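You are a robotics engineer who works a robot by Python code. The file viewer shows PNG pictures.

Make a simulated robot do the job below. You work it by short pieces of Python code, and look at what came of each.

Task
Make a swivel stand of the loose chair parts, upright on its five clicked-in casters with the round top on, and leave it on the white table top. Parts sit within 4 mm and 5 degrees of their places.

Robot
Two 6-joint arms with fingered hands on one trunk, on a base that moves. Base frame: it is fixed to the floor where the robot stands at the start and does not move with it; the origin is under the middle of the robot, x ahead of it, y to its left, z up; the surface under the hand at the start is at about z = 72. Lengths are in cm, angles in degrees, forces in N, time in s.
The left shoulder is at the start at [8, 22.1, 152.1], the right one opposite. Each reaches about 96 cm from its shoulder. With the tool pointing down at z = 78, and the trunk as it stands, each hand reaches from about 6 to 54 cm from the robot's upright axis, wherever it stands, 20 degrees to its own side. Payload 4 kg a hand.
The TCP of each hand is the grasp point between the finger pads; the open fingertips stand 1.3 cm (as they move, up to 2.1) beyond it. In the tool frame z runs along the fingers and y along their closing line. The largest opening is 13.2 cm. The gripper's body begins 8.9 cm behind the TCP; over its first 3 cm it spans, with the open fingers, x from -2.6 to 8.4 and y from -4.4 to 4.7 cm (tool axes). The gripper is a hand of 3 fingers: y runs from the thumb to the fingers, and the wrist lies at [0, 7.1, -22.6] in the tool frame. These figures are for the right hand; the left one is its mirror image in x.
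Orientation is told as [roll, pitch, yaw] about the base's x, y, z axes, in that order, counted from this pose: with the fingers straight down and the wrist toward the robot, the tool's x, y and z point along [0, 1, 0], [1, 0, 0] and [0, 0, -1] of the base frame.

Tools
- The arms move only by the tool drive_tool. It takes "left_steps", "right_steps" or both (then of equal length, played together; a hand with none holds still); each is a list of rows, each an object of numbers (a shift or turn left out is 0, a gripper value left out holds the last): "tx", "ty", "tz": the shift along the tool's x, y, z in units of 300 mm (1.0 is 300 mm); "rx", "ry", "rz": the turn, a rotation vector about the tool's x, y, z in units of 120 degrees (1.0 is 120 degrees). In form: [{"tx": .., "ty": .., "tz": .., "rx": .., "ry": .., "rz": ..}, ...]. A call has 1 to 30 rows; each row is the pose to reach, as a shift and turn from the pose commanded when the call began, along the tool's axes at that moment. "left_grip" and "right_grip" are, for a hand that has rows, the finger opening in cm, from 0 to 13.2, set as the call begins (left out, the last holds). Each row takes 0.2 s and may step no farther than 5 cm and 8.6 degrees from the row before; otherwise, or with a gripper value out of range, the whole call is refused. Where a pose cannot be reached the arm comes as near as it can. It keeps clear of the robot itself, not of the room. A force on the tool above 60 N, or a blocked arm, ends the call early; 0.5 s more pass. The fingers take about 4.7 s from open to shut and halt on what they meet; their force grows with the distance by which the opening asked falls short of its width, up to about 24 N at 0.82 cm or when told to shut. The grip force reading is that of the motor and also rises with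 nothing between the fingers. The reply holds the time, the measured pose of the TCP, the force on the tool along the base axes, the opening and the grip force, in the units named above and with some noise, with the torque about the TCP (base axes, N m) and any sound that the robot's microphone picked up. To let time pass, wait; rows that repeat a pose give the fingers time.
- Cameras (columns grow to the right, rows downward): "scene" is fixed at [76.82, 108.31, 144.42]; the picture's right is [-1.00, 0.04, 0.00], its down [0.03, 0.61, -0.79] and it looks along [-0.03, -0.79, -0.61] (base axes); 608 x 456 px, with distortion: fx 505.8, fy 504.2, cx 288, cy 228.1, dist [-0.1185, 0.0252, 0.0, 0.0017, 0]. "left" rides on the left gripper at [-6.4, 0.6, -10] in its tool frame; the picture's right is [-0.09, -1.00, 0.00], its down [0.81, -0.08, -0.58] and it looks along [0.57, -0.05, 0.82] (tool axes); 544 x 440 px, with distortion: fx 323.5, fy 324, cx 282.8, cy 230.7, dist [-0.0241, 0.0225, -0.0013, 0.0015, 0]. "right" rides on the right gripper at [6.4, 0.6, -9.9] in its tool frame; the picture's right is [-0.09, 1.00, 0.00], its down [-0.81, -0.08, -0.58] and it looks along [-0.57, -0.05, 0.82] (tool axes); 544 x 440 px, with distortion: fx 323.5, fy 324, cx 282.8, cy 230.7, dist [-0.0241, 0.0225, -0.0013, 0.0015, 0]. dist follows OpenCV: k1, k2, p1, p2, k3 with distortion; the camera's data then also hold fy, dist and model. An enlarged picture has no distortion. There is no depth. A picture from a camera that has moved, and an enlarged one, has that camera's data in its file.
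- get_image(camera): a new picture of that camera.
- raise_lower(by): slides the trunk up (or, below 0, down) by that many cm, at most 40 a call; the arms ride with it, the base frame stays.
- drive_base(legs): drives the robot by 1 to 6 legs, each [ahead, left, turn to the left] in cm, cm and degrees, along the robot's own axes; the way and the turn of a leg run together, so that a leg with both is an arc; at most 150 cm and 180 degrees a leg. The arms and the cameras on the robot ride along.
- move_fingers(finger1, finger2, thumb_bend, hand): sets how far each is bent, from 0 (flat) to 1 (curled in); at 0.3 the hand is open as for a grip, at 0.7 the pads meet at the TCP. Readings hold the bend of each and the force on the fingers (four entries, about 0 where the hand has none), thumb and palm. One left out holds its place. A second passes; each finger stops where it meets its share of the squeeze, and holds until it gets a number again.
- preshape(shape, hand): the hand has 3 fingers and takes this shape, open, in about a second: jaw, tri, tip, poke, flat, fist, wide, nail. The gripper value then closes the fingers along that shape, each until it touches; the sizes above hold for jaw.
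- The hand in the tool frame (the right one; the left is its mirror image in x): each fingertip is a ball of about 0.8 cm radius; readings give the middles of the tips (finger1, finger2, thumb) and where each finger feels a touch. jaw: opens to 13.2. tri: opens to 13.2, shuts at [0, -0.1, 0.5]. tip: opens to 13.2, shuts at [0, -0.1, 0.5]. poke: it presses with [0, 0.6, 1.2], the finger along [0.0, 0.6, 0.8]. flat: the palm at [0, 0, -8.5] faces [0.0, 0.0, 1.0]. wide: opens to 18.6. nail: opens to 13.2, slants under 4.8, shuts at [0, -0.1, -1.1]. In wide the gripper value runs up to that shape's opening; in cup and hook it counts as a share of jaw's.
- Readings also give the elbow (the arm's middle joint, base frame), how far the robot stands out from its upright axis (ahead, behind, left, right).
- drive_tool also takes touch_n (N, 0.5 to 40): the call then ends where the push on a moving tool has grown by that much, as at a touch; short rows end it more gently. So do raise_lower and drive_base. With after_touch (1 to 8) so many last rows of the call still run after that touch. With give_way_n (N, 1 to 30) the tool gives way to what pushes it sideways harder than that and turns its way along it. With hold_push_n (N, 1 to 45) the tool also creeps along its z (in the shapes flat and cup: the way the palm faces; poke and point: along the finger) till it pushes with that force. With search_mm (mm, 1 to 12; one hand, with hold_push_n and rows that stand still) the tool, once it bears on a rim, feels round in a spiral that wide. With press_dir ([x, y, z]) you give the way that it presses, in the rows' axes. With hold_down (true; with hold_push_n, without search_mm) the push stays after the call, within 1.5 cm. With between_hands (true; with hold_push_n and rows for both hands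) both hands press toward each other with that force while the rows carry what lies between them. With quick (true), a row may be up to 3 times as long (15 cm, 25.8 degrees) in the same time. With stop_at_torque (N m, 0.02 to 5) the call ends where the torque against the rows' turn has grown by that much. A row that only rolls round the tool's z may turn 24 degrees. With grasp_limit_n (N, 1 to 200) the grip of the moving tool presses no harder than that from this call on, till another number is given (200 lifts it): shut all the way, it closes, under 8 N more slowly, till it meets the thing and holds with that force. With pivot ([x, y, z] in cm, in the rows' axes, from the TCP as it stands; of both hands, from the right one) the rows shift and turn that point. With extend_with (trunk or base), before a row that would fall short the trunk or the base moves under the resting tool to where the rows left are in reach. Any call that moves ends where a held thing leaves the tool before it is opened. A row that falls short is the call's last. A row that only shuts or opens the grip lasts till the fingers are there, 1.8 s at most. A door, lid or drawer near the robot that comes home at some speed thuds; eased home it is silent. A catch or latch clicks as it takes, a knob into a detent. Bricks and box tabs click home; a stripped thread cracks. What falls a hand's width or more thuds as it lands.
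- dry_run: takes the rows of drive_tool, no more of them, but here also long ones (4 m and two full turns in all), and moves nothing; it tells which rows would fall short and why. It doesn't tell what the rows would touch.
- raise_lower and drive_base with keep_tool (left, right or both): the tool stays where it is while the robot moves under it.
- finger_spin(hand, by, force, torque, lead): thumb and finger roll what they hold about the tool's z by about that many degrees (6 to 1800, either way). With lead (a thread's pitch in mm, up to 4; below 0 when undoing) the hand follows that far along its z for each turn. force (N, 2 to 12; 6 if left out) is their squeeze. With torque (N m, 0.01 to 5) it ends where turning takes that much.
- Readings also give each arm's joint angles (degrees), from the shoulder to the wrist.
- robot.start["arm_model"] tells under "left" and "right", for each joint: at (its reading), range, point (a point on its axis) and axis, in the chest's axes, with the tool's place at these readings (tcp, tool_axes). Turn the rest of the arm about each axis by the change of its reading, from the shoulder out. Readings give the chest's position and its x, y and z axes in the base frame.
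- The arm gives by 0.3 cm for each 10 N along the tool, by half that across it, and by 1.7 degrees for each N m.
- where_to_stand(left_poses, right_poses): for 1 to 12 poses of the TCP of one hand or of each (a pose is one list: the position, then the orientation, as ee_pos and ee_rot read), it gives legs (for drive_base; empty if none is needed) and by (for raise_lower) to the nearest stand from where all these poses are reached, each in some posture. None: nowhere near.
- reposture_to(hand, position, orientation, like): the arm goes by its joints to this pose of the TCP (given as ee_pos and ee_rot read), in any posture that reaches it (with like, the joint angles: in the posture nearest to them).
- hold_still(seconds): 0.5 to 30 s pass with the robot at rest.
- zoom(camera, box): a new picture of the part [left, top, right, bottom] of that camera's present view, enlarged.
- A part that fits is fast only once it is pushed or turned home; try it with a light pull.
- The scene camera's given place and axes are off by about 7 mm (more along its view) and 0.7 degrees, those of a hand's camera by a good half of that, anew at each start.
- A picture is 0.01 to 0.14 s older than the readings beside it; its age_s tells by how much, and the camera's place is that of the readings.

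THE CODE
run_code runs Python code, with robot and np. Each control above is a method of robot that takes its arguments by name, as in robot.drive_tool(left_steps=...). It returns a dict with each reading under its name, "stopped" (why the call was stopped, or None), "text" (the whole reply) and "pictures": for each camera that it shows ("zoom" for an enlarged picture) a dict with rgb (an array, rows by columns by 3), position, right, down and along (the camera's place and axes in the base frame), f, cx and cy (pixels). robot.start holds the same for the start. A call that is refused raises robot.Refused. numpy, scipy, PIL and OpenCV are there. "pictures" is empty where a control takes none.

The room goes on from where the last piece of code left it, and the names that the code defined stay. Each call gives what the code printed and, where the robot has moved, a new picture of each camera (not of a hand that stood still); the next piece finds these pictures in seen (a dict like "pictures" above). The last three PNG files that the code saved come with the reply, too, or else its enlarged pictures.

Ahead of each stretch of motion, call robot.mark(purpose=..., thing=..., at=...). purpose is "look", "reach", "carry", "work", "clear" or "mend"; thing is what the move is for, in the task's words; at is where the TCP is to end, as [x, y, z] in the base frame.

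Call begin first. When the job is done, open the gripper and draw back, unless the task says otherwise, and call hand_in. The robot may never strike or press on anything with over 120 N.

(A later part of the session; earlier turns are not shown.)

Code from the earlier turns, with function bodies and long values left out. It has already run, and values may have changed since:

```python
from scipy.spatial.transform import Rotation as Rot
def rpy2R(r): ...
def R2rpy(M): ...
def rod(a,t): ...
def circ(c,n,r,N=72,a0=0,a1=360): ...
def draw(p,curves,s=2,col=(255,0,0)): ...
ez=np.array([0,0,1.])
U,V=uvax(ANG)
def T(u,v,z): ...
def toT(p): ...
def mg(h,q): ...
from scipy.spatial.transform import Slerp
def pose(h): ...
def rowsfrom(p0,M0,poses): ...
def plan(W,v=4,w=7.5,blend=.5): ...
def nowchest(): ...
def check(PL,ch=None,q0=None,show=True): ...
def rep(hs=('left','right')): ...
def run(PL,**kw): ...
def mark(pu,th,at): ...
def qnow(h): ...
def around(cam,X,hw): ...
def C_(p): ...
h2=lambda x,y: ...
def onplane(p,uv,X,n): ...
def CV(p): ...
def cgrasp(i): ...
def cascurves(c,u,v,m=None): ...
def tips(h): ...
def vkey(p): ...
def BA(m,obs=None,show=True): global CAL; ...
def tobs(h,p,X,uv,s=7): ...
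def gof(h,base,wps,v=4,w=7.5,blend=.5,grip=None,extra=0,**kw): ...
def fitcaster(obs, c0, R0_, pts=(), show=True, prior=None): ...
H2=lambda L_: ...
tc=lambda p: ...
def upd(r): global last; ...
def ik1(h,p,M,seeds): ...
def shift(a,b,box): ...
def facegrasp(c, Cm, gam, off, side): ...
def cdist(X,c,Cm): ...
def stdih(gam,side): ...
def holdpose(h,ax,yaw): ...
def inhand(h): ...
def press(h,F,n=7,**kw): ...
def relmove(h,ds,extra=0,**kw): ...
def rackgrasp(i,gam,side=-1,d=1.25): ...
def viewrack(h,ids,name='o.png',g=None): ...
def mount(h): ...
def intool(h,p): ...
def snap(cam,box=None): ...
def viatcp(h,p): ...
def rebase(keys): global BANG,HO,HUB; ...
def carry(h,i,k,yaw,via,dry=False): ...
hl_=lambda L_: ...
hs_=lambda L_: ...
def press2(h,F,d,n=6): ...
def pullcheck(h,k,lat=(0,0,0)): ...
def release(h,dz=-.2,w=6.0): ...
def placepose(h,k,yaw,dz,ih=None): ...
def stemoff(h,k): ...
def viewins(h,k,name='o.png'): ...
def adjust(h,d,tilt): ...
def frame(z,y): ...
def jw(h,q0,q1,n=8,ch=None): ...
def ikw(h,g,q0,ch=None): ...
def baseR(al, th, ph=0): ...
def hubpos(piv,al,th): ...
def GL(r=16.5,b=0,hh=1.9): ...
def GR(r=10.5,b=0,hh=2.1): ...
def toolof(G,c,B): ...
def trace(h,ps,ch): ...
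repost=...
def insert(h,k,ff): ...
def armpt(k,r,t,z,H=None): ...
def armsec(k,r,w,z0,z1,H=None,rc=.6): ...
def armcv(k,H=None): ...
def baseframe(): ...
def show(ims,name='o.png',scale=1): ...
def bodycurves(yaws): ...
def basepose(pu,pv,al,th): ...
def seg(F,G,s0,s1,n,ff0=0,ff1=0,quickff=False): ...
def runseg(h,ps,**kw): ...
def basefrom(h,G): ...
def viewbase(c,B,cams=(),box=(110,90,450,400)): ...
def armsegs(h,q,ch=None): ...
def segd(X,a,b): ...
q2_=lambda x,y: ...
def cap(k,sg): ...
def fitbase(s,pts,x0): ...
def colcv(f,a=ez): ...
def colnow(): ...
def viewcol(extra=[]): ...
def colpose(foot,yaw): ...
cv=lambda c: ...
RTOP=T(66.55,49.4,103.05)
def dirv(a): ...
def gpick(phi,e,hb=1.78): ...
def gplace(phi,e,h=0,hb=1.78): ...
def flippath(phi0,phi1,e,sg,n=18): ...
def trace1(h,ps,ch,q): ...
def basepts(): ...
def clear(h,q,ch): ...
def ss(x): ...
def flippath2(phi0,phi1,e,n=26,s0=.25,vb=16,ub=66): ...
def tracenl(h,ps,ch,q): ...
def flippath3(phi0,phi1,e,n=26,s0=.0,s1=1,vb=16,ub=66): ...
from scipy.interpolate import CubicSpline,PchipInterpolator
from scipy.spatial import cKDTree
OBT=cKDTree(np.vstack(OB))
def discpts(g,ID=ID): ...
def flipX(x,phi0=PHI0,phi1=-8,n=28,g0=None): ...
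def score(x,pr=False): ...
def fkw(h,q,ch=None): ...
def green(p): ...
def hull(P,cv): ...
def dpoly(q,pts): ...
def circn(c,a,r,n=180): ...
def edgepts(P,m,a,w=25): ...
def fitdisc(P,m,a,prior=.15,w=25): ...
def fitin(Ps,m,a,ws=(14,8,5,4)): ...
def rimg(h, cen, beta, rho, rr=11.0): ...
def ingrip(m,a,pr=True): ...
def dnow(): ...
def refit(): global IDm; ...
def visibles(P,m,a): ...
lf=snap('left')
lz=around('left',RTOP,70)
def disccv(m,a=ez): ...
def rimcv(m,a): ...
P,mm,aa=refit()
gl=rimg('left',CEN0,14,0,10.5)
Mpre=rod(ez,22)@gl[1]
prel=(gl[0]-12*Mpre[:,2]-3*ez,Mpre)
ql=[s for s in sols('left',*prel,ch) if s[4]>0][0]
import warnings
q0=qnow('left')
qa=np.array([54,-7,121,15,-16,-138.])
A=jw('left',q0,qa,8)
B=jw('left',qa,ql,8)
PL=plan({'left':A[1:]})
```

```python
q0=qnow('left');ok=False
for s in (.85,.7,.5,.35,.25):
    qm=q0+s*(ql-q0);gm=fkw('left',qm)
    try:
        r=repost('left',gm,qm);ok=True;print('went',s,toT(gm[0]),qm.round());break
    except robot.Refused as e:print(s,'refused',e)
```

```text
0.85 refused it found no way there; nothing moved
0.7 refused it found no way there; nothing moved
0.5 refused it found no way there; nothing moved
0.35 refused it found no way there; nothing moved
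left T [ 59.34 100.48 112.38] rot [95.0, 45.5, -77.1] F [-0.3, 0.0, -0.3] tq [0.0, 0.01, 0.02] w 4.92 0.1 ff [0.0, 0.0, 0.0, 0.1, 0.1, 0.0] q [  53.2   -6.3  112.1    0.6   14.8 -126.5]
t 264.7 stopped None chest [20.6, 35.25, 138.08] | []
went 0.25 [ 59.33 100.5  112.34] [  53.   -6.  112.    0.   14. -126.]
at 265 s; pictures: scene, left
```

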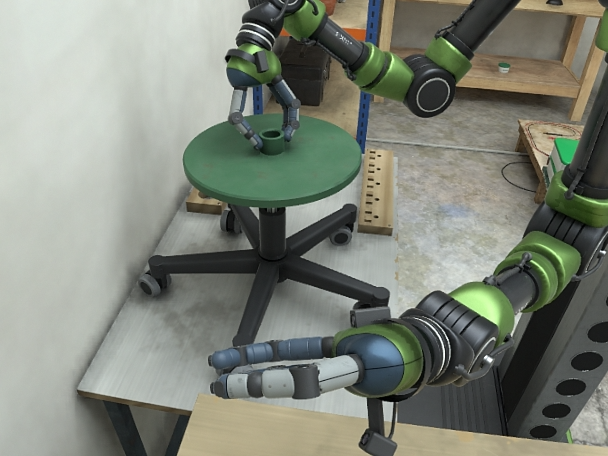

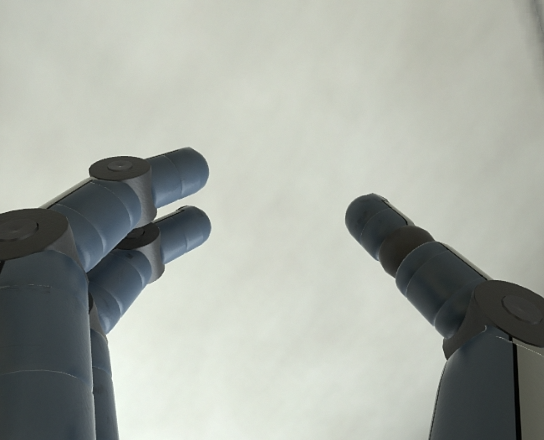

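```python
q0=qnow('left');B=jw('left',q0,ql,6);B[-1]=prel
PL=plan({'left':B[1:]});o=check(PL)
d=robot.dry_run(left_steps=rowsfrom(*pose('left'),PL['left']))['text'];print(d)
if 'every row is in reach' in d:
    r=run(PL);rep('right')
    P,mm,aa=refit()
    lf=snap('left');lz=around('left',RTOP,70)
    show([draw(C_(lf),disccv(mm,aa),s=1),draw(C_(lz),disccv(mm,aa)+[circ(RTOP,ez,1.4),circ(mm-4.2*aa,ez,1.4)],s=1),lz['rgb']],'a.png')
```

```text
left 14 rows err 0.01 margin 11 maxstep 9.0 end [ 50.  -3.  87. -50. 104. -86.]
every row is in reach
left fingertips at the last pose, as now bent (base frame): [[71.6, 55.7, 96.6], [69.4, 54.9, 96.6], [70.4, 55.4, 103.3]]
left T [56.46 69.7  99.84] rot [92.3, 89.9, -154.3] F [0.9, -0.3, 0.3] tq [0.0, 0.0, 0.01] w 4.92 0.0 ff [0.1, 0.1, 0.0, 0.0, 0.0, 0.0] q [ 50.   -2.6  86.3 -50.2 105.  -85.8]
t 268.5 stopped None chest [20.61, 35.24, 138.08] | ["left joints allow a turn about the tool's z of: [10.0, -180.0]"]
right T [ 66.51  49.13 105.84] rot [-29.2, -1.4, -154.5] F [-0.6, 0.0, -10.7] tq [-0.01, -0.04, -0.01] w 3.42 23.5 ff [10.6, 11.1, 0.0, 0.0, 21.3, 0.0] q [ -22.5   30.6   97.6 -148.1   91.3    7.2]
t 268.5 stopped None chest [20.61, 35.24, 138.08] | ["left joints allow a turn about the tool's z of: [10.0, -180.0]"]
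[ 66.37  49.32 106.59] tilt u,v [ 1.4 -0.4] 104 0.38 off along 0.06 left 0.01 tips below mouth [1.59, 0.5, 1.15] tool axis [-0.47  0.01 -0.88]
at 269 s; pictures: scene, left, a.png
```

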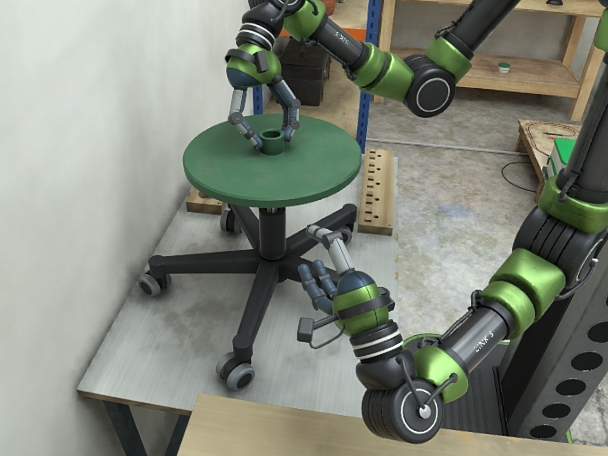

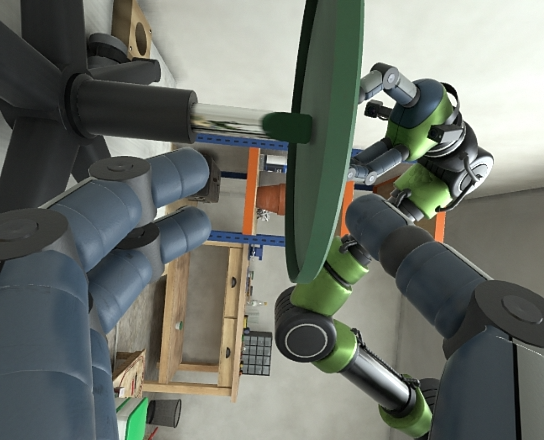

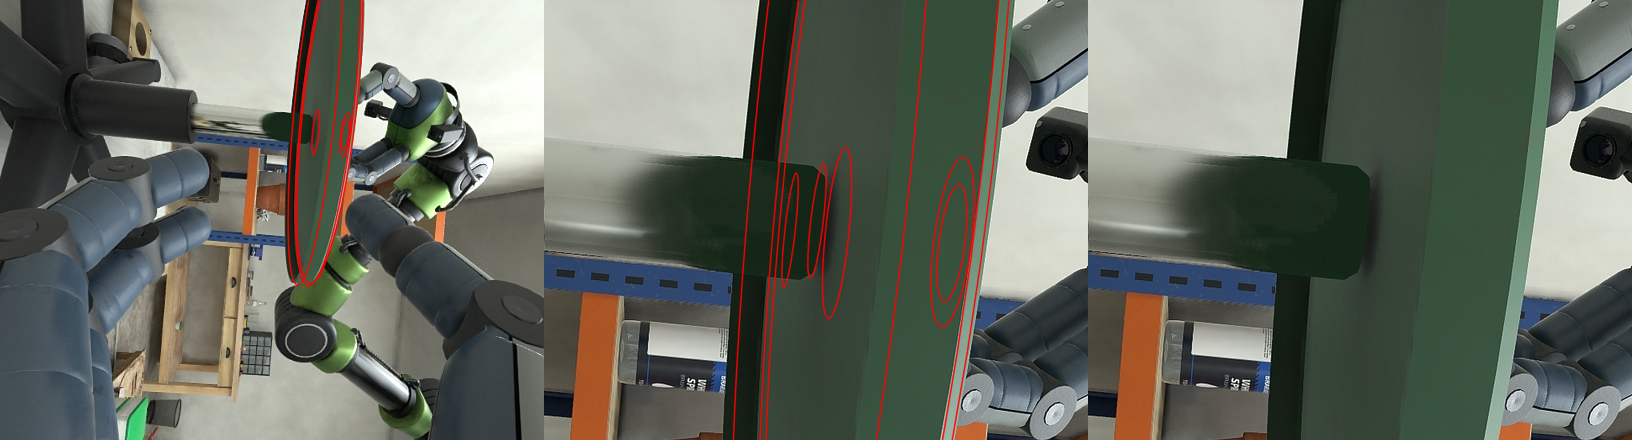

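```python
mark('carry','round top',pose('right')[0]-.2*ez)
p,M=pose('right');Rv=np.cross(aa,ez)*.8;d=-.68*ez+.08*U+.03*V
r=run({'right':[(p+d*k,Rot.from_rotvec(Rv*min(1,2*k)).as_matrix()@M) for k in (.2,.5,.8,1,1)]})
P,mm,aa=refit();lz=around('left',RTOP,70);lf=snap('left')
sg=around('scene',mm-4*ez,115)
m_s,a_s,n,e=fitdisc(C_(sg),mm,aa,w=8);print(toT(m_s),np.degrees(toT(a_s)[:2]),n,e)
def traycv(m,a):return [circ(m+h*a,a,r) for h,r in ((-3.0,14.8),(-4.3,15),(-4.3,14.2),(-3.4,14.2))]
show([draw(viatcp('left',lz),traycv(mm,aa)+[circ(RTOP,ez,1.2)],s=1),lz['rgb'],draw(C_(sg),disccv(mm,aa),s=1)],'a.png')
```

```text
right T [ 66.64  49.06 105.53] rot [-28.1, -0.4, -154.6] F [-1.0, 0.4, 1.0] tq [-0.02, 0.05, 0.01] w 3.44 23.5 ff [11.4, 12.3, 0.1, 0.0, 22.0, 0.0] q [ -22.8   30.2   97.8 -149.    90.4    6.3]
t 269.8 stopped None chest [20.46, 35.19, 138.08] | ["right joints allow a turn about the tool's z of: [20.0, -90.0]"]
[ 66.48  49.26 106.35] tilt u,v [0.  0.1] 105 0.37 off along 0.06 left 0.01 tips below mouth [1.77, 0.58, 1.22] tool axis [-0.47  0.01 -0.88]
[ 66.49  49.28 106.11] [-0.24  0.96] 85 0.2851296355470035
at 270 s; pictures: scene, right, left, a.png
```

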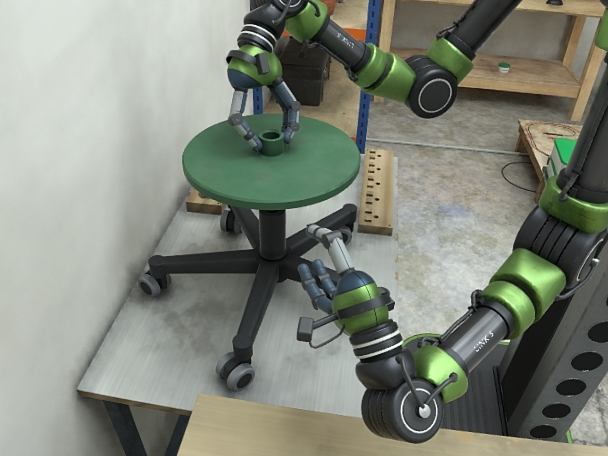

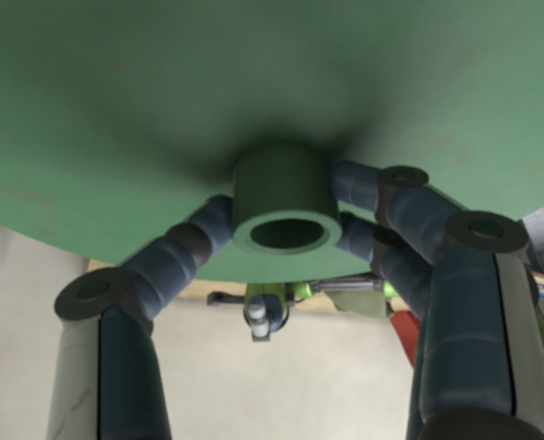

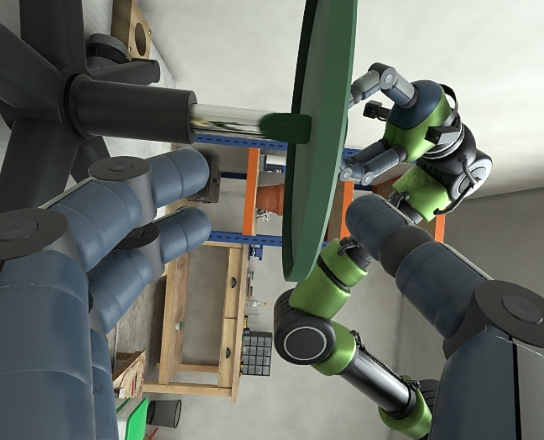

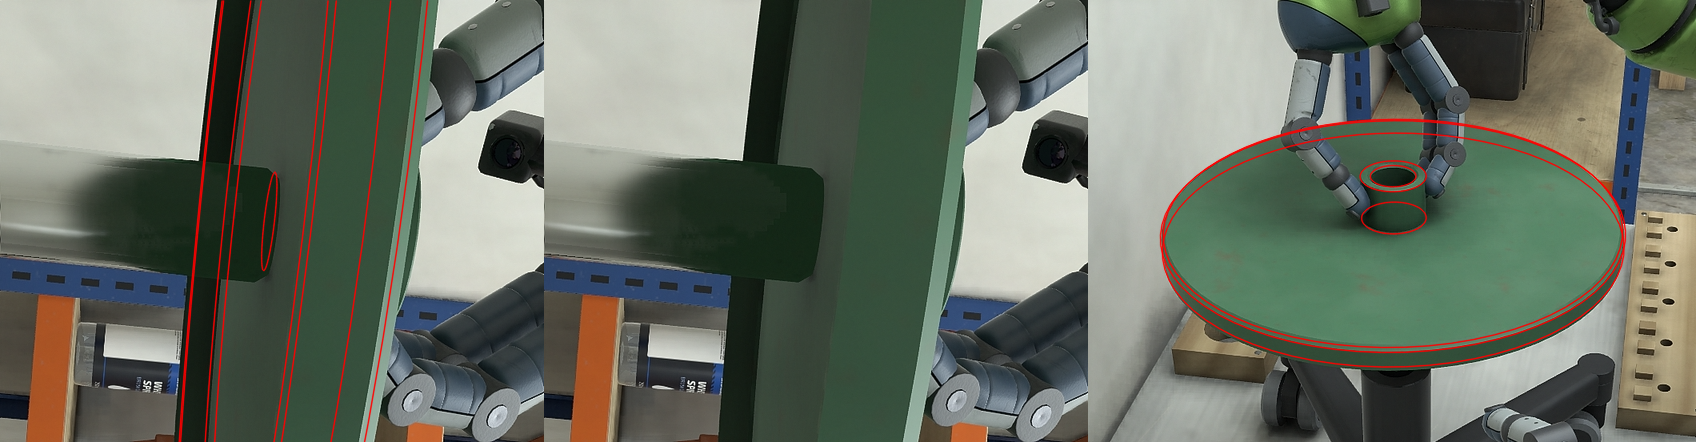

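```python
CEN0=T(66.48,49.27,103.18);BETA=14;RR=10.5
gl=rimg('left',CEN0,BETA,0,RR)
mark('reach','round top',gl[0])
M2=rod(ez,14)@gl[1]
PL=plan({'left':[(gl[0]-8.3*Mpre[:,2],M2),gl]},v=2.5,w=5,blend=.4);o=check(PL)
r=run(PL,touch_n=None) if False else run(PL)
print([toT(t) for t in tips('left')])
lf=snap('left');sg=around('scene',gl[0],80)
show([draw(viatcp('left',lf),traycv(mm,aa)+disccv(mm,aa)[:3],s=1),sg['rgb']],'a.png')
```

```text
left 8 rows err 0.02 margin 11 maxstep 4.0 end [ 29.   9.  79. -49. 103. -82.]
left T [ 63.83  59.99 103.32] rot [42.4, 90.1, 134.1] F [0.6, 0.2, -0.1] tq [0.01, 0.05, -0.02] w 4.92 0.0 ff [0.0, 0.1, 0.0, 0.0, 0.0, 0.0] q [ 29.    8.8  78.7 -49.5 102.9 -82.4]
t 272.1 stopped None chest [20.5, 35.19, 138.07] | ["left joints allow a turn about the tool's z of: [20.0, -180.0]"]
[array([65.13, 59.7 , 99.99]), array([ 62.76,  59.17, 100.05]), array([ 63.92,  59.58, 106.76])]
at 272 s; pictures: scene, left, a.png
```

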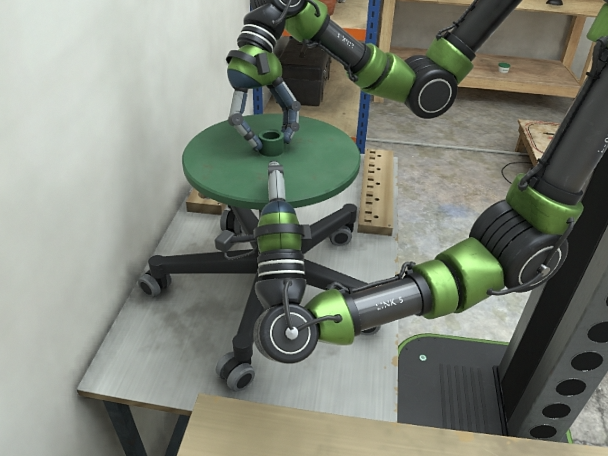

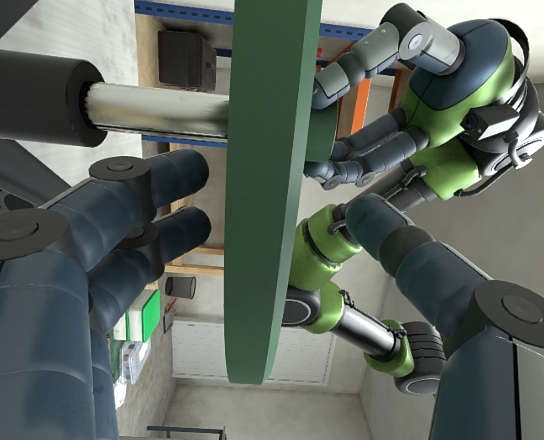

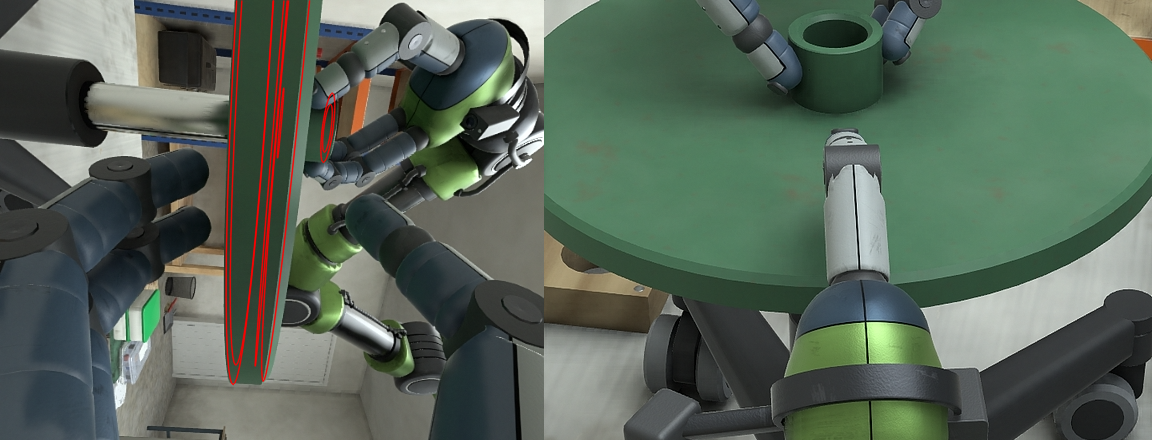

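```python
r=relmove('left',[-.2*ez]*12,left_grip=0.0);rep('right');print(r['left_fingertips'],r.get('left_touch'))
P,mm,aa=refit()
ch=nowchest();p,M=pose('right')
gr=rimg('right',CEN0,BETA,0,RR);Mr=rod(ez,-22)@gr[1];prer=(gr[0]-10*Mr[:,2],Mr)
def mid(A,B,s):return Slerp([0,1],Rot.from_matrix([A,B]))(s).as_matrix()
WR=[(p+4.5*ez-1.5*V,M),(T(65.5,37,111.5),mid(M,Mr,.5)),(T(64.5,29,108.5),mid(M,Mr,.85)),prer,(gr[0]-6*Mr[:,2],rod(ez,-13)@gr[1]),gr]
PL=plan({'right':WR},v=3.2,w=7,blend=.4);o=check(PL)
TP=np.vstack([circn(mm+h*aa,aa,r_,120) for h,r_ in [(-3,x) for x in np.arange(3,15.1,1)]+[(-4.4,15),(-4.4,14.2),(0,2.1),(-1.5,2.1)]]);TT=cKDTree(TP)
HP=np.array([[1.2,3.6,.5],[-1.2,3.6,.5],[0,-3.8,.4],[1.2,6,-3],[-1.2,6,-3],[0,-6,-3],[8.4,0,-9],[0,0,-9]])
for g,q in zip(PL['right'],o['right']):print(toT(g[0]).round(1),q.round(),TT.query(g[0]+HP@g[1].T)[0].round(1))
```

```text
left T [ 63.97  59.92 103.06] rot [44.3, 89.9, 135.9] F [1.2, -1.8, 2.5] tq [-0.05, -0.01, 0.0] w 0.08 23.8 ff [11.2, 9.7, 0.1, 0.1, 23.4, 0.0] q [ 28.9   8.9  78.3 -49.6 103.  -82.8]
t 274.7 stopped None chest [20.47, 35.16, 138.07] | ["left joints allow a turn about the tool's z of: [10.0, -180.0]"]
right T [ 66.64  49.07 105.52] rot [-28.1, -0.5, -154.6] F [-1.0, 2.3, 2.7] tq [-0.01, 0.02, 0.0] w 3.49 24.1 ff [11.2, 12.6, 0.0, 0.0, 23.0, 0.0] q [ -22.8   30.2   97.8 -149.    90.4    6.3]
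t 274.7 stopped None chest [20.47, 35.16, 138.07] | ["left joints allow a turn about the tool's z of: [10.0, -180.0]"]
[[-1.16, 0.54, 0.58], [1.18, 0.47, 0.39], [-0.08, -0.86, 0.2]] [[-1.2, 0.01, 0.48], [1.24, 0.02, 0.4], [0.01, -0.26, 0.32]]
[ 66.48  49.28 106.37] tilt u,v [-0.3  0.6] 90 0.46 off along 0.05 left -0.0 tips below mouth [1.81, 0.61, 1.25] tool axis [-0.48  0.01 -0.88]
right 20 rows err 0.0 margin 7 maxstep 12.0 end [ -0.  29.  48. -52. 108. -91.]
[ 66.6  48.7 106.6] [ -22.   31.   98. -149.   92.    7.] [2.1 1.8 1.5 5.3 5.4 4.9 7.1 8.6]
[ 66.6  47.9 108.9] [ -21.   33.  100. -148.   95.    8.] [ 3.1  3.5  2.4  7.2  7.5  6.4  9.3 10.9]
[ 66.5  46.6 110.1] [ -19.   31.  104. -145.   95.    7.] [ 4.6  4.9  3.7  8.3  9.   7.6 10.5 12.5]
[ 66.4  45.  110.4] [ -16.   28.  109. -140.   91.    3.] [ 5.3  5.8  4.5  7.8  9.   8.3 10.5 13.5]
[ 66.2  43.4 110.6] [ -13.   24.  113. -134.   87.   -1.] [ 5.1  6.3  5.4  7.3  8.4  9.3 10.6 14.5]
[ 66.   41.9 110.8] [ -10.   20.  115. -128.   83.   -6.] [ 4.9  6.1  6.5  6.7  7.9 10.4 10.9 14.4]
[ 65.9  40.3 111. ] [  -6.   17.  117. -121.   79.  -11.] [ 4.9  5.9  7.8  6.2  7.3 11.7 11.4 14.1]
[ 65.7  38.8 111.3] [  -2.   14.  118. -114.   76.  -18.] [ 4.8  5.8  9.3  5.9  6.8 13.1 12.1 14. ]
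[ 65.5  37.2 111.4] [   1.   11.  117. -105.   74.  -26.] [ 4.6  5.6 10.3  6.   6.6 13.9 12.8 14. ]
[ 65.3  35.5 110.9] [  4.   9. 116. -96.  73. -35.] [ 4.   4.8 10.2  6.   6.4 13.7 13.3 13.8]
[ 65.1  33.8 110.3] [  8.   7. 113. -86.  73. -44.] [ 3.6  4.2  9.8  6.5  6.6 13.2 14.  13.8]
[ 64.9  32.2 109.7] [ 11.   5. 109. -77.  75. -53.] [ 3.9  4.2  9.5  7.3  7.3 13.  14.8 14.2]
[ 64.7  30.5 109. ] [ 13.   5. 105. -69.  79. -61.] [ 4.8  4.8  9.3  8.4  8.3 13.1 15.8 14.8]
[ 64.9  29.2 108. ] [ 15.   5.  98. -61.  83. -70.] [ 5.4  5.3  9.1  9.2  9.1 12.9 16.5 15.2]
[ 66.3  28.9 105.6] [ 14.   8.  87. -55.  89. -80.] [ 5.4  5.   7.4  9.3  9.  11.4 16.4 14.6]
[ 67.6  29.4 103.5] [ 12.  12.  75. -51.  95. -88.] [ 5.2  4.8  5.8  9.3  9.   9.8 15.9 13.8]
[ 68.2  32.  103.2] [  8.  17.  68. -50.  99. -89.] [ 3.2  3.1  4.   7.4  7.2  7.8 13.2 11.3]
[ 68.6  35.  103.2] [  4.  22.  60. -51. 103. -89.] [ 2.6  2.6  3.5  5.5  5.5  6.1 10.   8.4]
[ 69.   37.5 103.2] [  1.  27.  53. -51. 106. -90.] [3.7 3.7 3.5 5.  5.  5.6 7.6 6. ]
[ 69.1  38.6 103.2] [ -0.  29.  48. -52. 108. -91.] [3.9 3.9 3.5 5.  5.  5.7 6.6 5. ]
at 275 s; pictures: scene, left, 509_zoom.png
```

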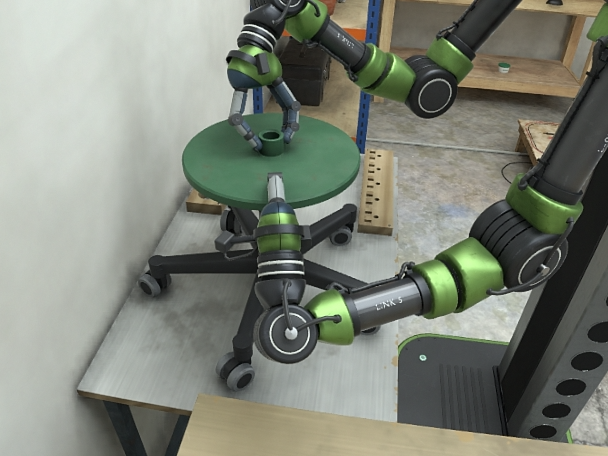

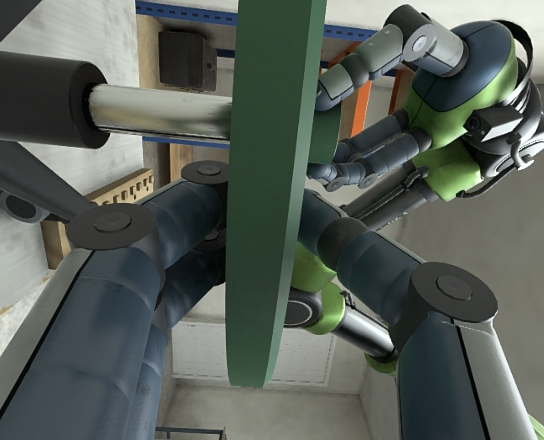

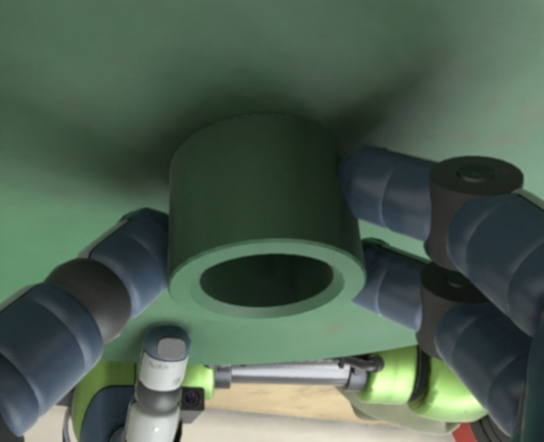

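```python
BETA=13.3
gr=rimg('right',CEN0,BETA,0,RR);gr=(gr[0],rod(ez,-3)@gr[1])
mark('reach','round top',gr[0])
pl,Ml=pose('left');p,M=pose('right')
r=run({'right':[(p,M)]*6,'left':[(pl+.14*ez*min(1,(i+1)/3),Ml) for i in range(6)]},right_grip=5.6)
if r['right_gripper_width']>5 and max(r['right_finger forces'])<1:
    WR[-1]=gr;PL=plan({'right':WR},v=3.2,w=7,blend=.4);o=check(PL)
    d=robot.dry_run(right_steps=rowsfrom(*pose('right'),PL['right']))['text'];print(d)
    if 'every row is in reach' in d:
        r=run(PL);rep('left');print([toT(t) for t in tips('right')])
rf=snap('right');sg=around('scene',CEN0,115)
show([draw(viatcp('right',rf),traycv(mm,ez)[:2]+disccv(mm,ez)[:1],s=1),draw(C_(sg),traycv(mm,ez)[:2]+disccv(mm,ez)[:3],s=1)],'a.png')
```

```text
right T [ 66.59  49.13 105.69] rot [-28.1, -0.5, -154.6] F [-0.4, -0.1, -0.7] tq [-0.02, 0.02, 0.01] w 5.57 0.1 ff [0.0, 0.0, 0.0, 0.1, 0.1, 0.0] q [ -22.9   30.2   98.2 -149.    90.6    6.5]
left T [ 63.95  59.84 103.12] rot [40.3, 89.8, 132.0] F [-0.3, -2.2, -1.3] tq [0.0, -0.01, 0.03] w 0.08 24.2 ff [13.0, 10.3, 0.0, 0.1, 22.0, 0.1] q [ 29.    8.8  78.8 -49.6 102.8 -82.4]
t 278.1 stopped None chest [20.58, 35.13, 138.13] | ["left joints allow a turn about the tool's z of: [20.0, -180.0]", "right joints allow a turn about the tool's z of: [20.0, -90.0]"]
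right 20 rows err 0.02 margin 11 maxstep 12.0 end [  0.  26.  55. -51. 104. -91.]
every row is in reach
right fingertips at the last pose, as now bent (base frame): [[77.1, 23.4, 99.1], [74.7, 23.4, 99.0], [75.8, 23.2, 106.3]]
right T [ 69.12  38.69 102.79] rot [168.3, 89.5, 76.1] F [0.2, -0.6, 0.1] tq [-0.04, 0.04, 0.0] w 5.57 0.0 ff [0.0, 0.0, 0.1, 0.0, 0.0, 0.0] q [  0.   26.3  52.3 -50.9 105.3 -92.4]
t 283.1 stopped None chest [20.58, 35.08, 138.13] | ["right joints allow a turn about the tool's z of: [190.0, -10.0]"]
left T [ 63.94  59.84 103.14] rot [36.7, 89.8, 128.5] F [0.7, -0.9, -0.6] tq [0.04, 0.03, 0.03] w 0.08 23.9 ff [13.4, 9.7, 0.0, 0.0, 21.7, 0.0] q [ 29.    8.8  78.8 -49.6 102.9 -82.3]
t 283.1 stopped None chest [20.58, 35.08, 138.13] | ["right joints allow a turn about the tool's z of: [190.0, -10.0]"]
[array([70.22, 39.57, 99.17]), array([67.86, 39.07, 99.22]), array([ 69.  ,  39.07, 106.45])]
at 283 s; pictures: scene, right, left, a.png
```

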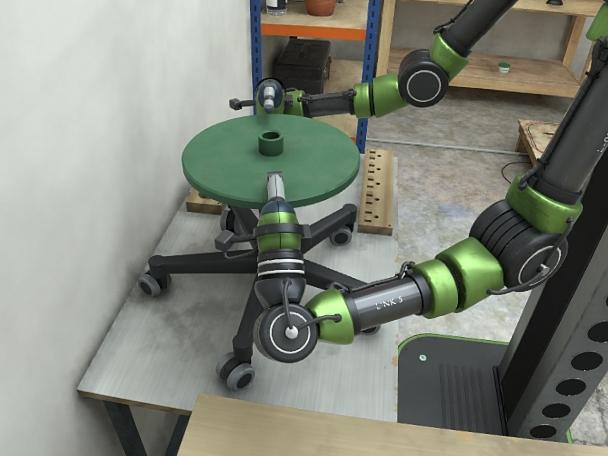

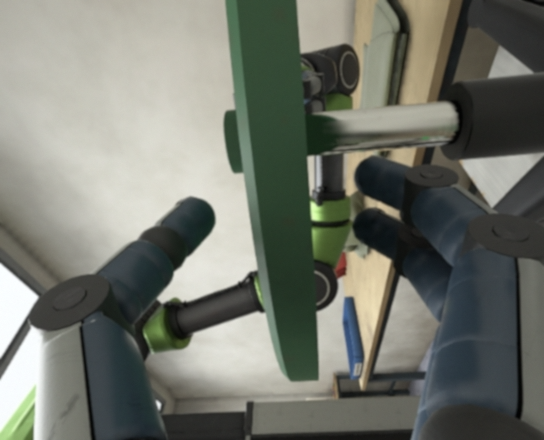

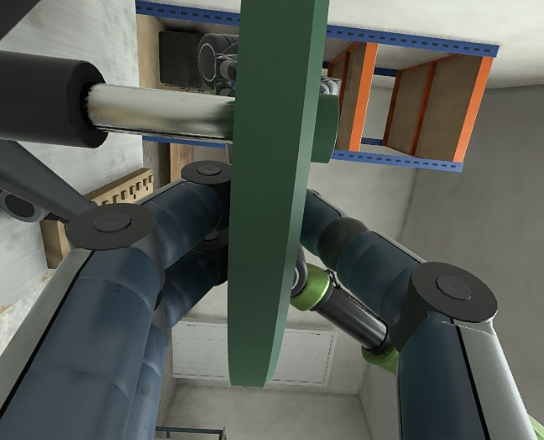

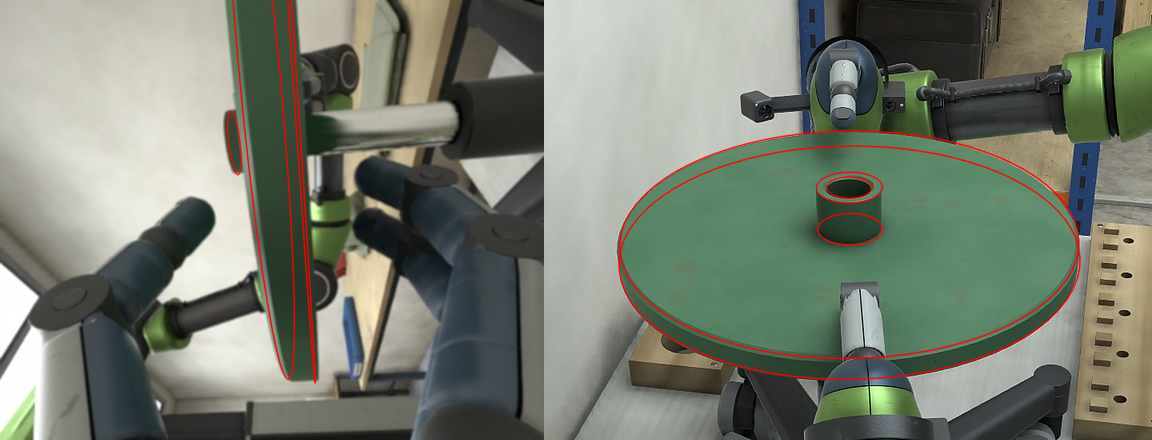

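```python
r=relmove('right',[.38*ez-.05*U]*14,right_grip=0.0);rep('left');print(r['right_fingertips'],r.get('right_touch'))
pl,Ml=pose('left');pr,Mr_=pose('right')
cl=pl+Ml@[0,-.12,.4];cr=pr+Mr_@[0,-.12,.4];print(toT(cl),toT(cr),toT((cl+cr)/2))
def rimcv(m,a):return [circn(m+h*a,a,r) for h,r in ((-3.0,14.8),(-3.2,15),(-4.4,15))]
sg=around('scene',CEN0,115);m_s,a_s,n,e=fitdisc(C_(sg),mm,ez,w=8);print(toT(m_s),np.degrees(toT(a_s)[:2]),n,e)
LB=[170,40,400,226];RB=[170,40,400,226]
l0=snap('left',LB);r0=snap('right',RB)
cvs=disccv(mm,ez)[:1]+[circ(RTOP-h*ez,ez,1.4) for h in (3,5)]
show([draw(viatcp('left',l0),cvs,s=1),draw(viatcp('right',r0),cvs,s=1),draw(C_(sg),disccv(mm,ez)[:3],s=1)],'a.png')
```

```text
right T [ 69.12  38.84 103.01] rot [174.4, 89.6, 82.1] F [0.5, 1.0, 0.8] tq [-0.02, 0.01, -0.05] w 0.0 23.7 ff [12.7, 8.9, 0.1, 0.1, 22.9, 0.0] q [ -0.1  26.2  53.1 -50.8 104.7 -91.9]
t 286.0 stopped None chest [20.55, 35.1, 138.14] | ["right joints allow a turn about the tool's z of: [190.0, -10.0]"]
left T [ 63.93  59.84 103.17] rot [34.9, 89.8, 126.6] F [0.2, -1.5, 0.4] tq [0.03, 0.01, -0.01] w 0.08 24.4 ff [12.7, 9.3, 0.0, 0.0, 22.3, 0.0] q [ 29.    8.8  78.8 -49.6 102.8 -82.4]
t 286.0 stopped None chest [20.55, 35.1, 138.14] | ["right joints allow a turn about the tool's z of: [190.0, -10.0]"]
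[[1.12, 0.65, 0.5], [-1.29, 0.58, 0.41], [0.02, -0.93, 0.41]] [[1.17, 0.05, 0.45], [-1.21, 0.09, 0.37], [0.03, -0.26, 0.44]]
[ 64.03  59.45 103.29] [ 69.05  39.23 103.13] [ 66.54  49.34 103.21]
[ 66.59  49.01 106.15] [-0.18 -0.29] 110 0.15192858479525512
at 286 s; pictures: scene, right, a.png
```

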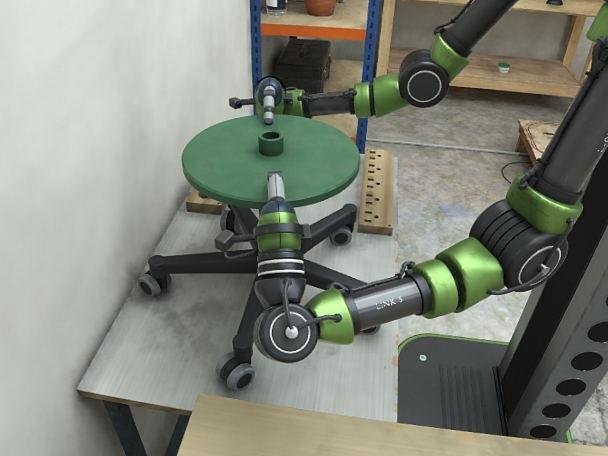

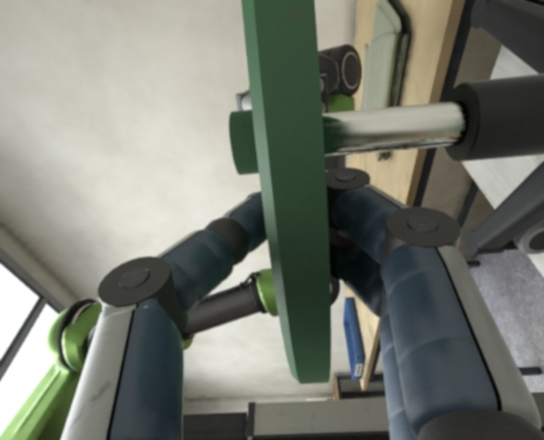

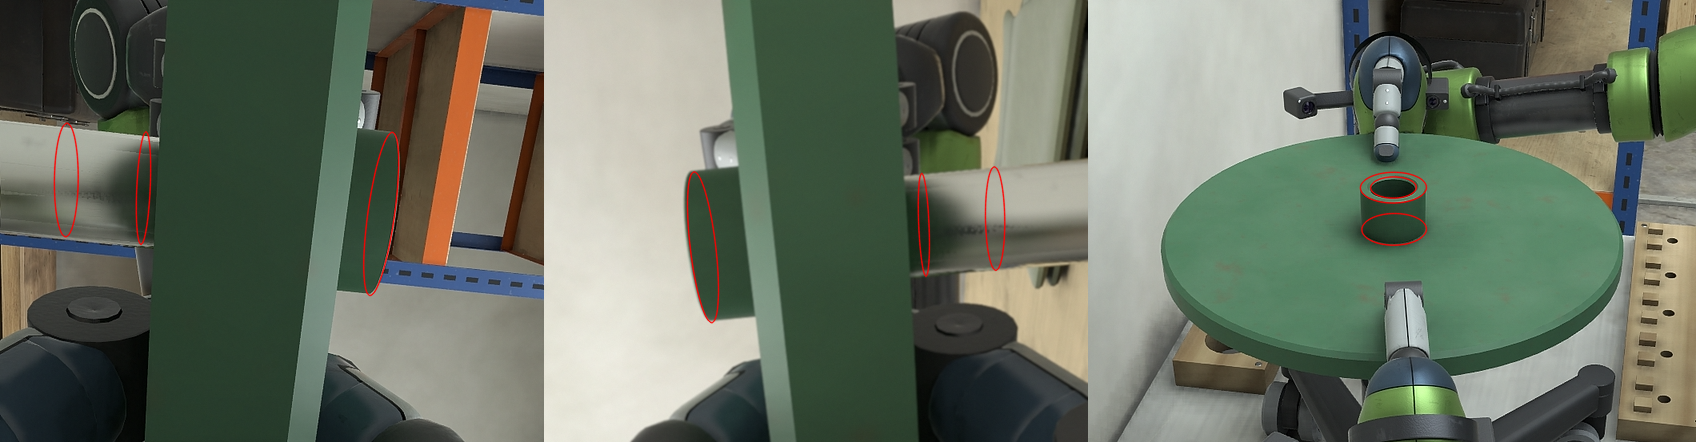

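```python
def rollplan(G,cen,ax,h0,n=30,yaw=2.0,hend=5.2):
    k=np.arange(n)+.5;vel=np.minimum(1,np.minimum(k+.3,n-k+.3)/4);sv=np.cumsum(vel)/vel.sum()
    hf=PchipInterpolator([0,.3,.62,.82,1],[h0,18.6,18.6,13.5,hend]);out={h:[] for h in G};D=[]
    for s in sv:
        R_=rod(ez,yaw*s)@rod(ax,180*s);c=cen+(hf(s)-h0)*ez;D.append((c,R_))
        for h in G:out[h].append((c+R_@(G[h][0]-cen),R_@G[h][1]))
    return out,D
cen=(cl+cr)/2;ax=(cl-cr)*[1,1,0];ax/=np.linalg.norm(ax)
G={h:(pose(h)[0]+14*ez,pose(h)[1]) for h in ('left','right')};c0,C0=nowchest()
PL,D=rollplan(G,cen+14*ez,ax,14);o=check(PL,ch=(c0+14*ez,C0))
print(np.c_[o['left'],o['right']][::3].round().astype(int))
print([float(round(OBT.query(c+(TP-cen)@R_.T)[0].min(),1)) for c,R_ in D])
INH={h:(pose(h)[1].T@(mm-pose(h)[0]),pose(h)[1].T@ez) for h in G}
if all(min(mg(h,q) for q in o[h])>6 for h in o):
    mark('carry','round top',pose('right')[0])
    r=upd(robot.raise_lower(by=14));rep()
    l1=snap('left',LB);r1=snap('right',RB);show([l1['rgb'],r1['rgb']],'a.png')
```

```text
left 30 rows err 0.02 margin 10 maxstep 9.0 end [  29.    7.   90. -129.  105.   87.]
right 30 rows err 0.01 margin 12 maxstep 9.0 end [  -1.   32.   54. -133.  101.   75.]
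[[  29    8   80  -50  101  -81    0   26   54  -51  103  -90]
 [  30    5   87  -52   90  -67    0   21   65  -52   91  -74]
 [  30    2   96  -60   77  -45    1   17   77  -60   76  -51]
 [  31   -1  103  -73   69  -21    1   15   85  -74   67  -25]
 [  32   -2  108  -88   66    4    2   15   89  -90   66    1]
 [  32   -1  112 -103   70   29    1   17   92 -105   70   25]
 [  31    1  114 -114   80   51    1   19   91 -116   80   46]
 [  31    2  110 -121   89   66    0   22   85 -123   89   59]
 [  30    4  103 -126   98   78    0   26   75 -128   97   69]
 [  29    6   93 -129  104   85   -1   30   59 -132  101   74]]
[14.5, 14.7, 15.1, 15.3, 15.2, 14.1, 12.9, 11.5, 9.9, 8.2, 6.6, 5.1, 4.1, 3.8, 3.8, 3.9, 4.6, 6.0, 7.4, 8.7, 9.8, 10.4, 10.6, 9.3, 7.9, 6.3, 4.7, 3.4, 2.6, 2.3]
left T [ 64.11  59.74 117.08] rot [23.4, 89.8, 115.1] F [0.7, -1.3, -5.4] tq [0.04, 0.02, -0.02] w 0.06 23.8 ff [13.7, 11.5, 0.0, 0.0, 19.9, 0.0] q [ 29.    8.6  79.  -49.6 102.9 -82.3]
right T [ 69.29  38.83 116.91] rot [171.2, 89.7, 78.8] F [0.2, 1.9, -5.1] tq [-0.06, 0.0, -0.02] w 0.0 23.8 ff [14.7, 12.1, 0.1, 0.0, 21.3, 0.0] q [ -0.1  26.   53.5 -50.9 104.7 -91.8]
t 288.5 stopped None chest [20.73, 35.06, 152.07] | []
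at 288 s; pictures: scene, right, left, a.png
```

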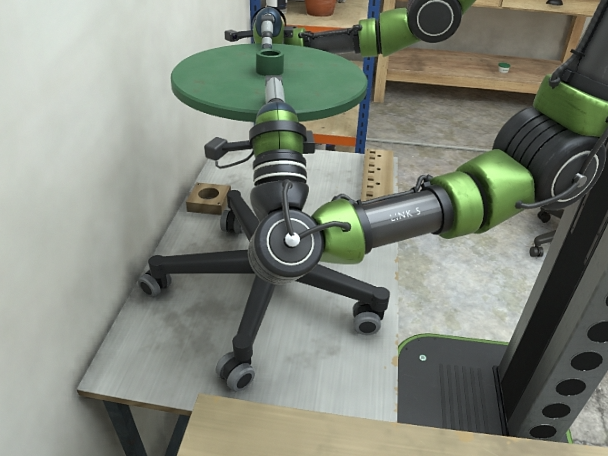

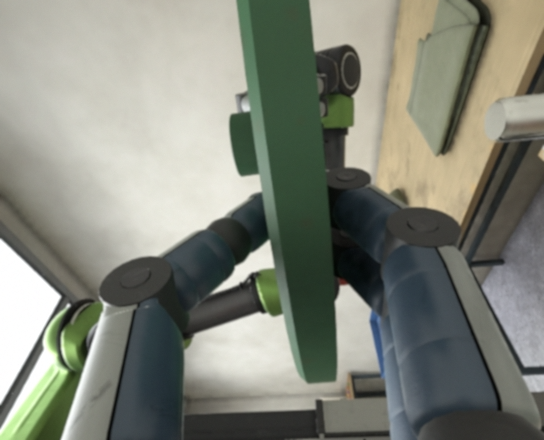

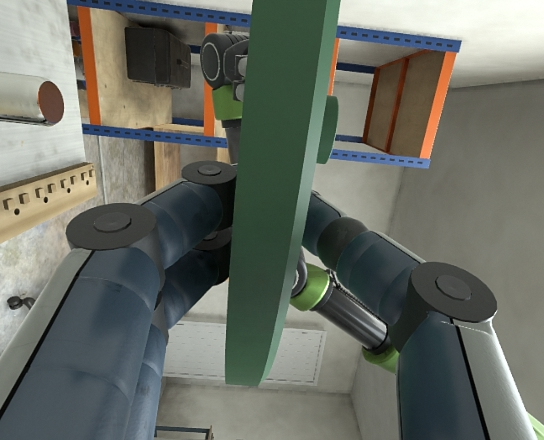

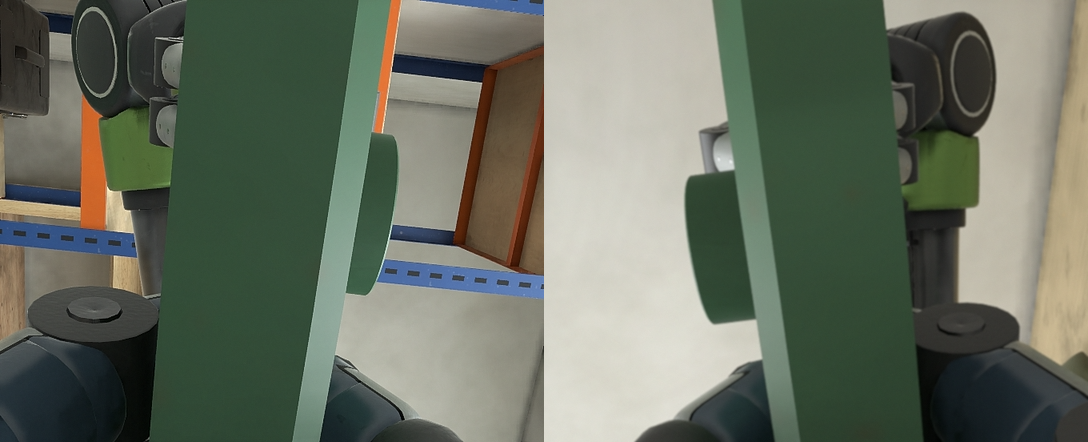

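```python
def pinch():
    pl,Ml=pose('left');pr,Mr_=pose('right');cl=pl+Ml@[0,-.12,.4];cr=pr+Mr_@[0,-.12,.4];a=(cl-cr)*[1,1,0];return (cl+cr)/2,a/np.linalg.norm(a)
cen1,ax=pinch();G={h:pose(h) for h in ('left','right')}
PL,D=rollplan(G,cen1,ax,cen1[2]-103.21);o=check(PL)
rows={h+'_steps':rowsfrom(*G[h],PL[h]) for h in G};d=robot.dry_run(**rows)['text'];print(d)
if 'fall short' not in d and 'in reach' in d:
    r=upd(robot.drive_tool(**rows));rep()
    for h in G:
        pp,MM=pose(h);print(h,'off',toT(pp-PL[h][-1][0]),toT(np.degrees(Rot.from_matrix(MM@PL[h][-1][1].T).as_rotvec())),'mouth',toT(pp+MM@INH[h][0]))
    l1=snap('left',LB);r1=snap('right',RB);sg=around('scene',RTOP+5*ez,125);show([l1['rgb'],r1['rgb'],sg['rgb']],'a.png')
```

```text
left 30 rows err 0.02 margin 10 maxstep 9.0 end [  29.    7.   91. -129.  105.   87.]
right 30 rows err 0.01 margin 12 maxstep 9.0 end [  -1.   32.   54. -132.  102.   75.]
every row is in reach
left fingertips at the last pose, as now bent (base frame): [[73.9, 44.1, 109.0], [76.3, 44.3, 109.1], [75.1, 44.4, 107.6]]
right fingertips at the last pose, as now bent (base frame): [[75.0, 23.3, 109.3], [77.4, 23.5, 109.4], [76.2, 23.2, 107.9]]
left T [ 63.53  59.63 108.55] rot [139.3, -89.8, 133.9] F [0.4, -1.4, -6.4] tq [0.05, 0.0, 0.06] w 0.1 24.0 ff [10.2, 9.3, 0.0, 0.0, 24.8, 0.0] q [  29.3    6.5   90.5 -129.4  104.7   86.5]
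right T [ 69.59  38.86 108.63] rot [-7.2, -89.4, 104.8] F [0.1, 1.0, -5.9] tq [0.01, 0.02, 0.02] w 0.0 23.5 ff [12.2, 9.0, 0.0, 0.0, 26.5, 0.0] q [  -1.2   31.8   54.5 -132.8  101.6   74.4]
t 295.2 stopped None chest [20.7, 35.06, 152.08] | ["left joints allow a turn about the tool's z of: [180.0, -10.0]", "right joints allow a turn about the tool's z of: [40.0, -140.0]"]
left off [-0.22 -0.01  0.1 ] [ 0.09 -0.19 -0.05] mouth [ 66.59  49.21 105.35]
right off [-0.12 -0.08  0.01] [-0.27 -0.13  0.25] mouth [ 66.6   49.19 105.24]
at 295 s; pictures: scene, right, left, a.png
```

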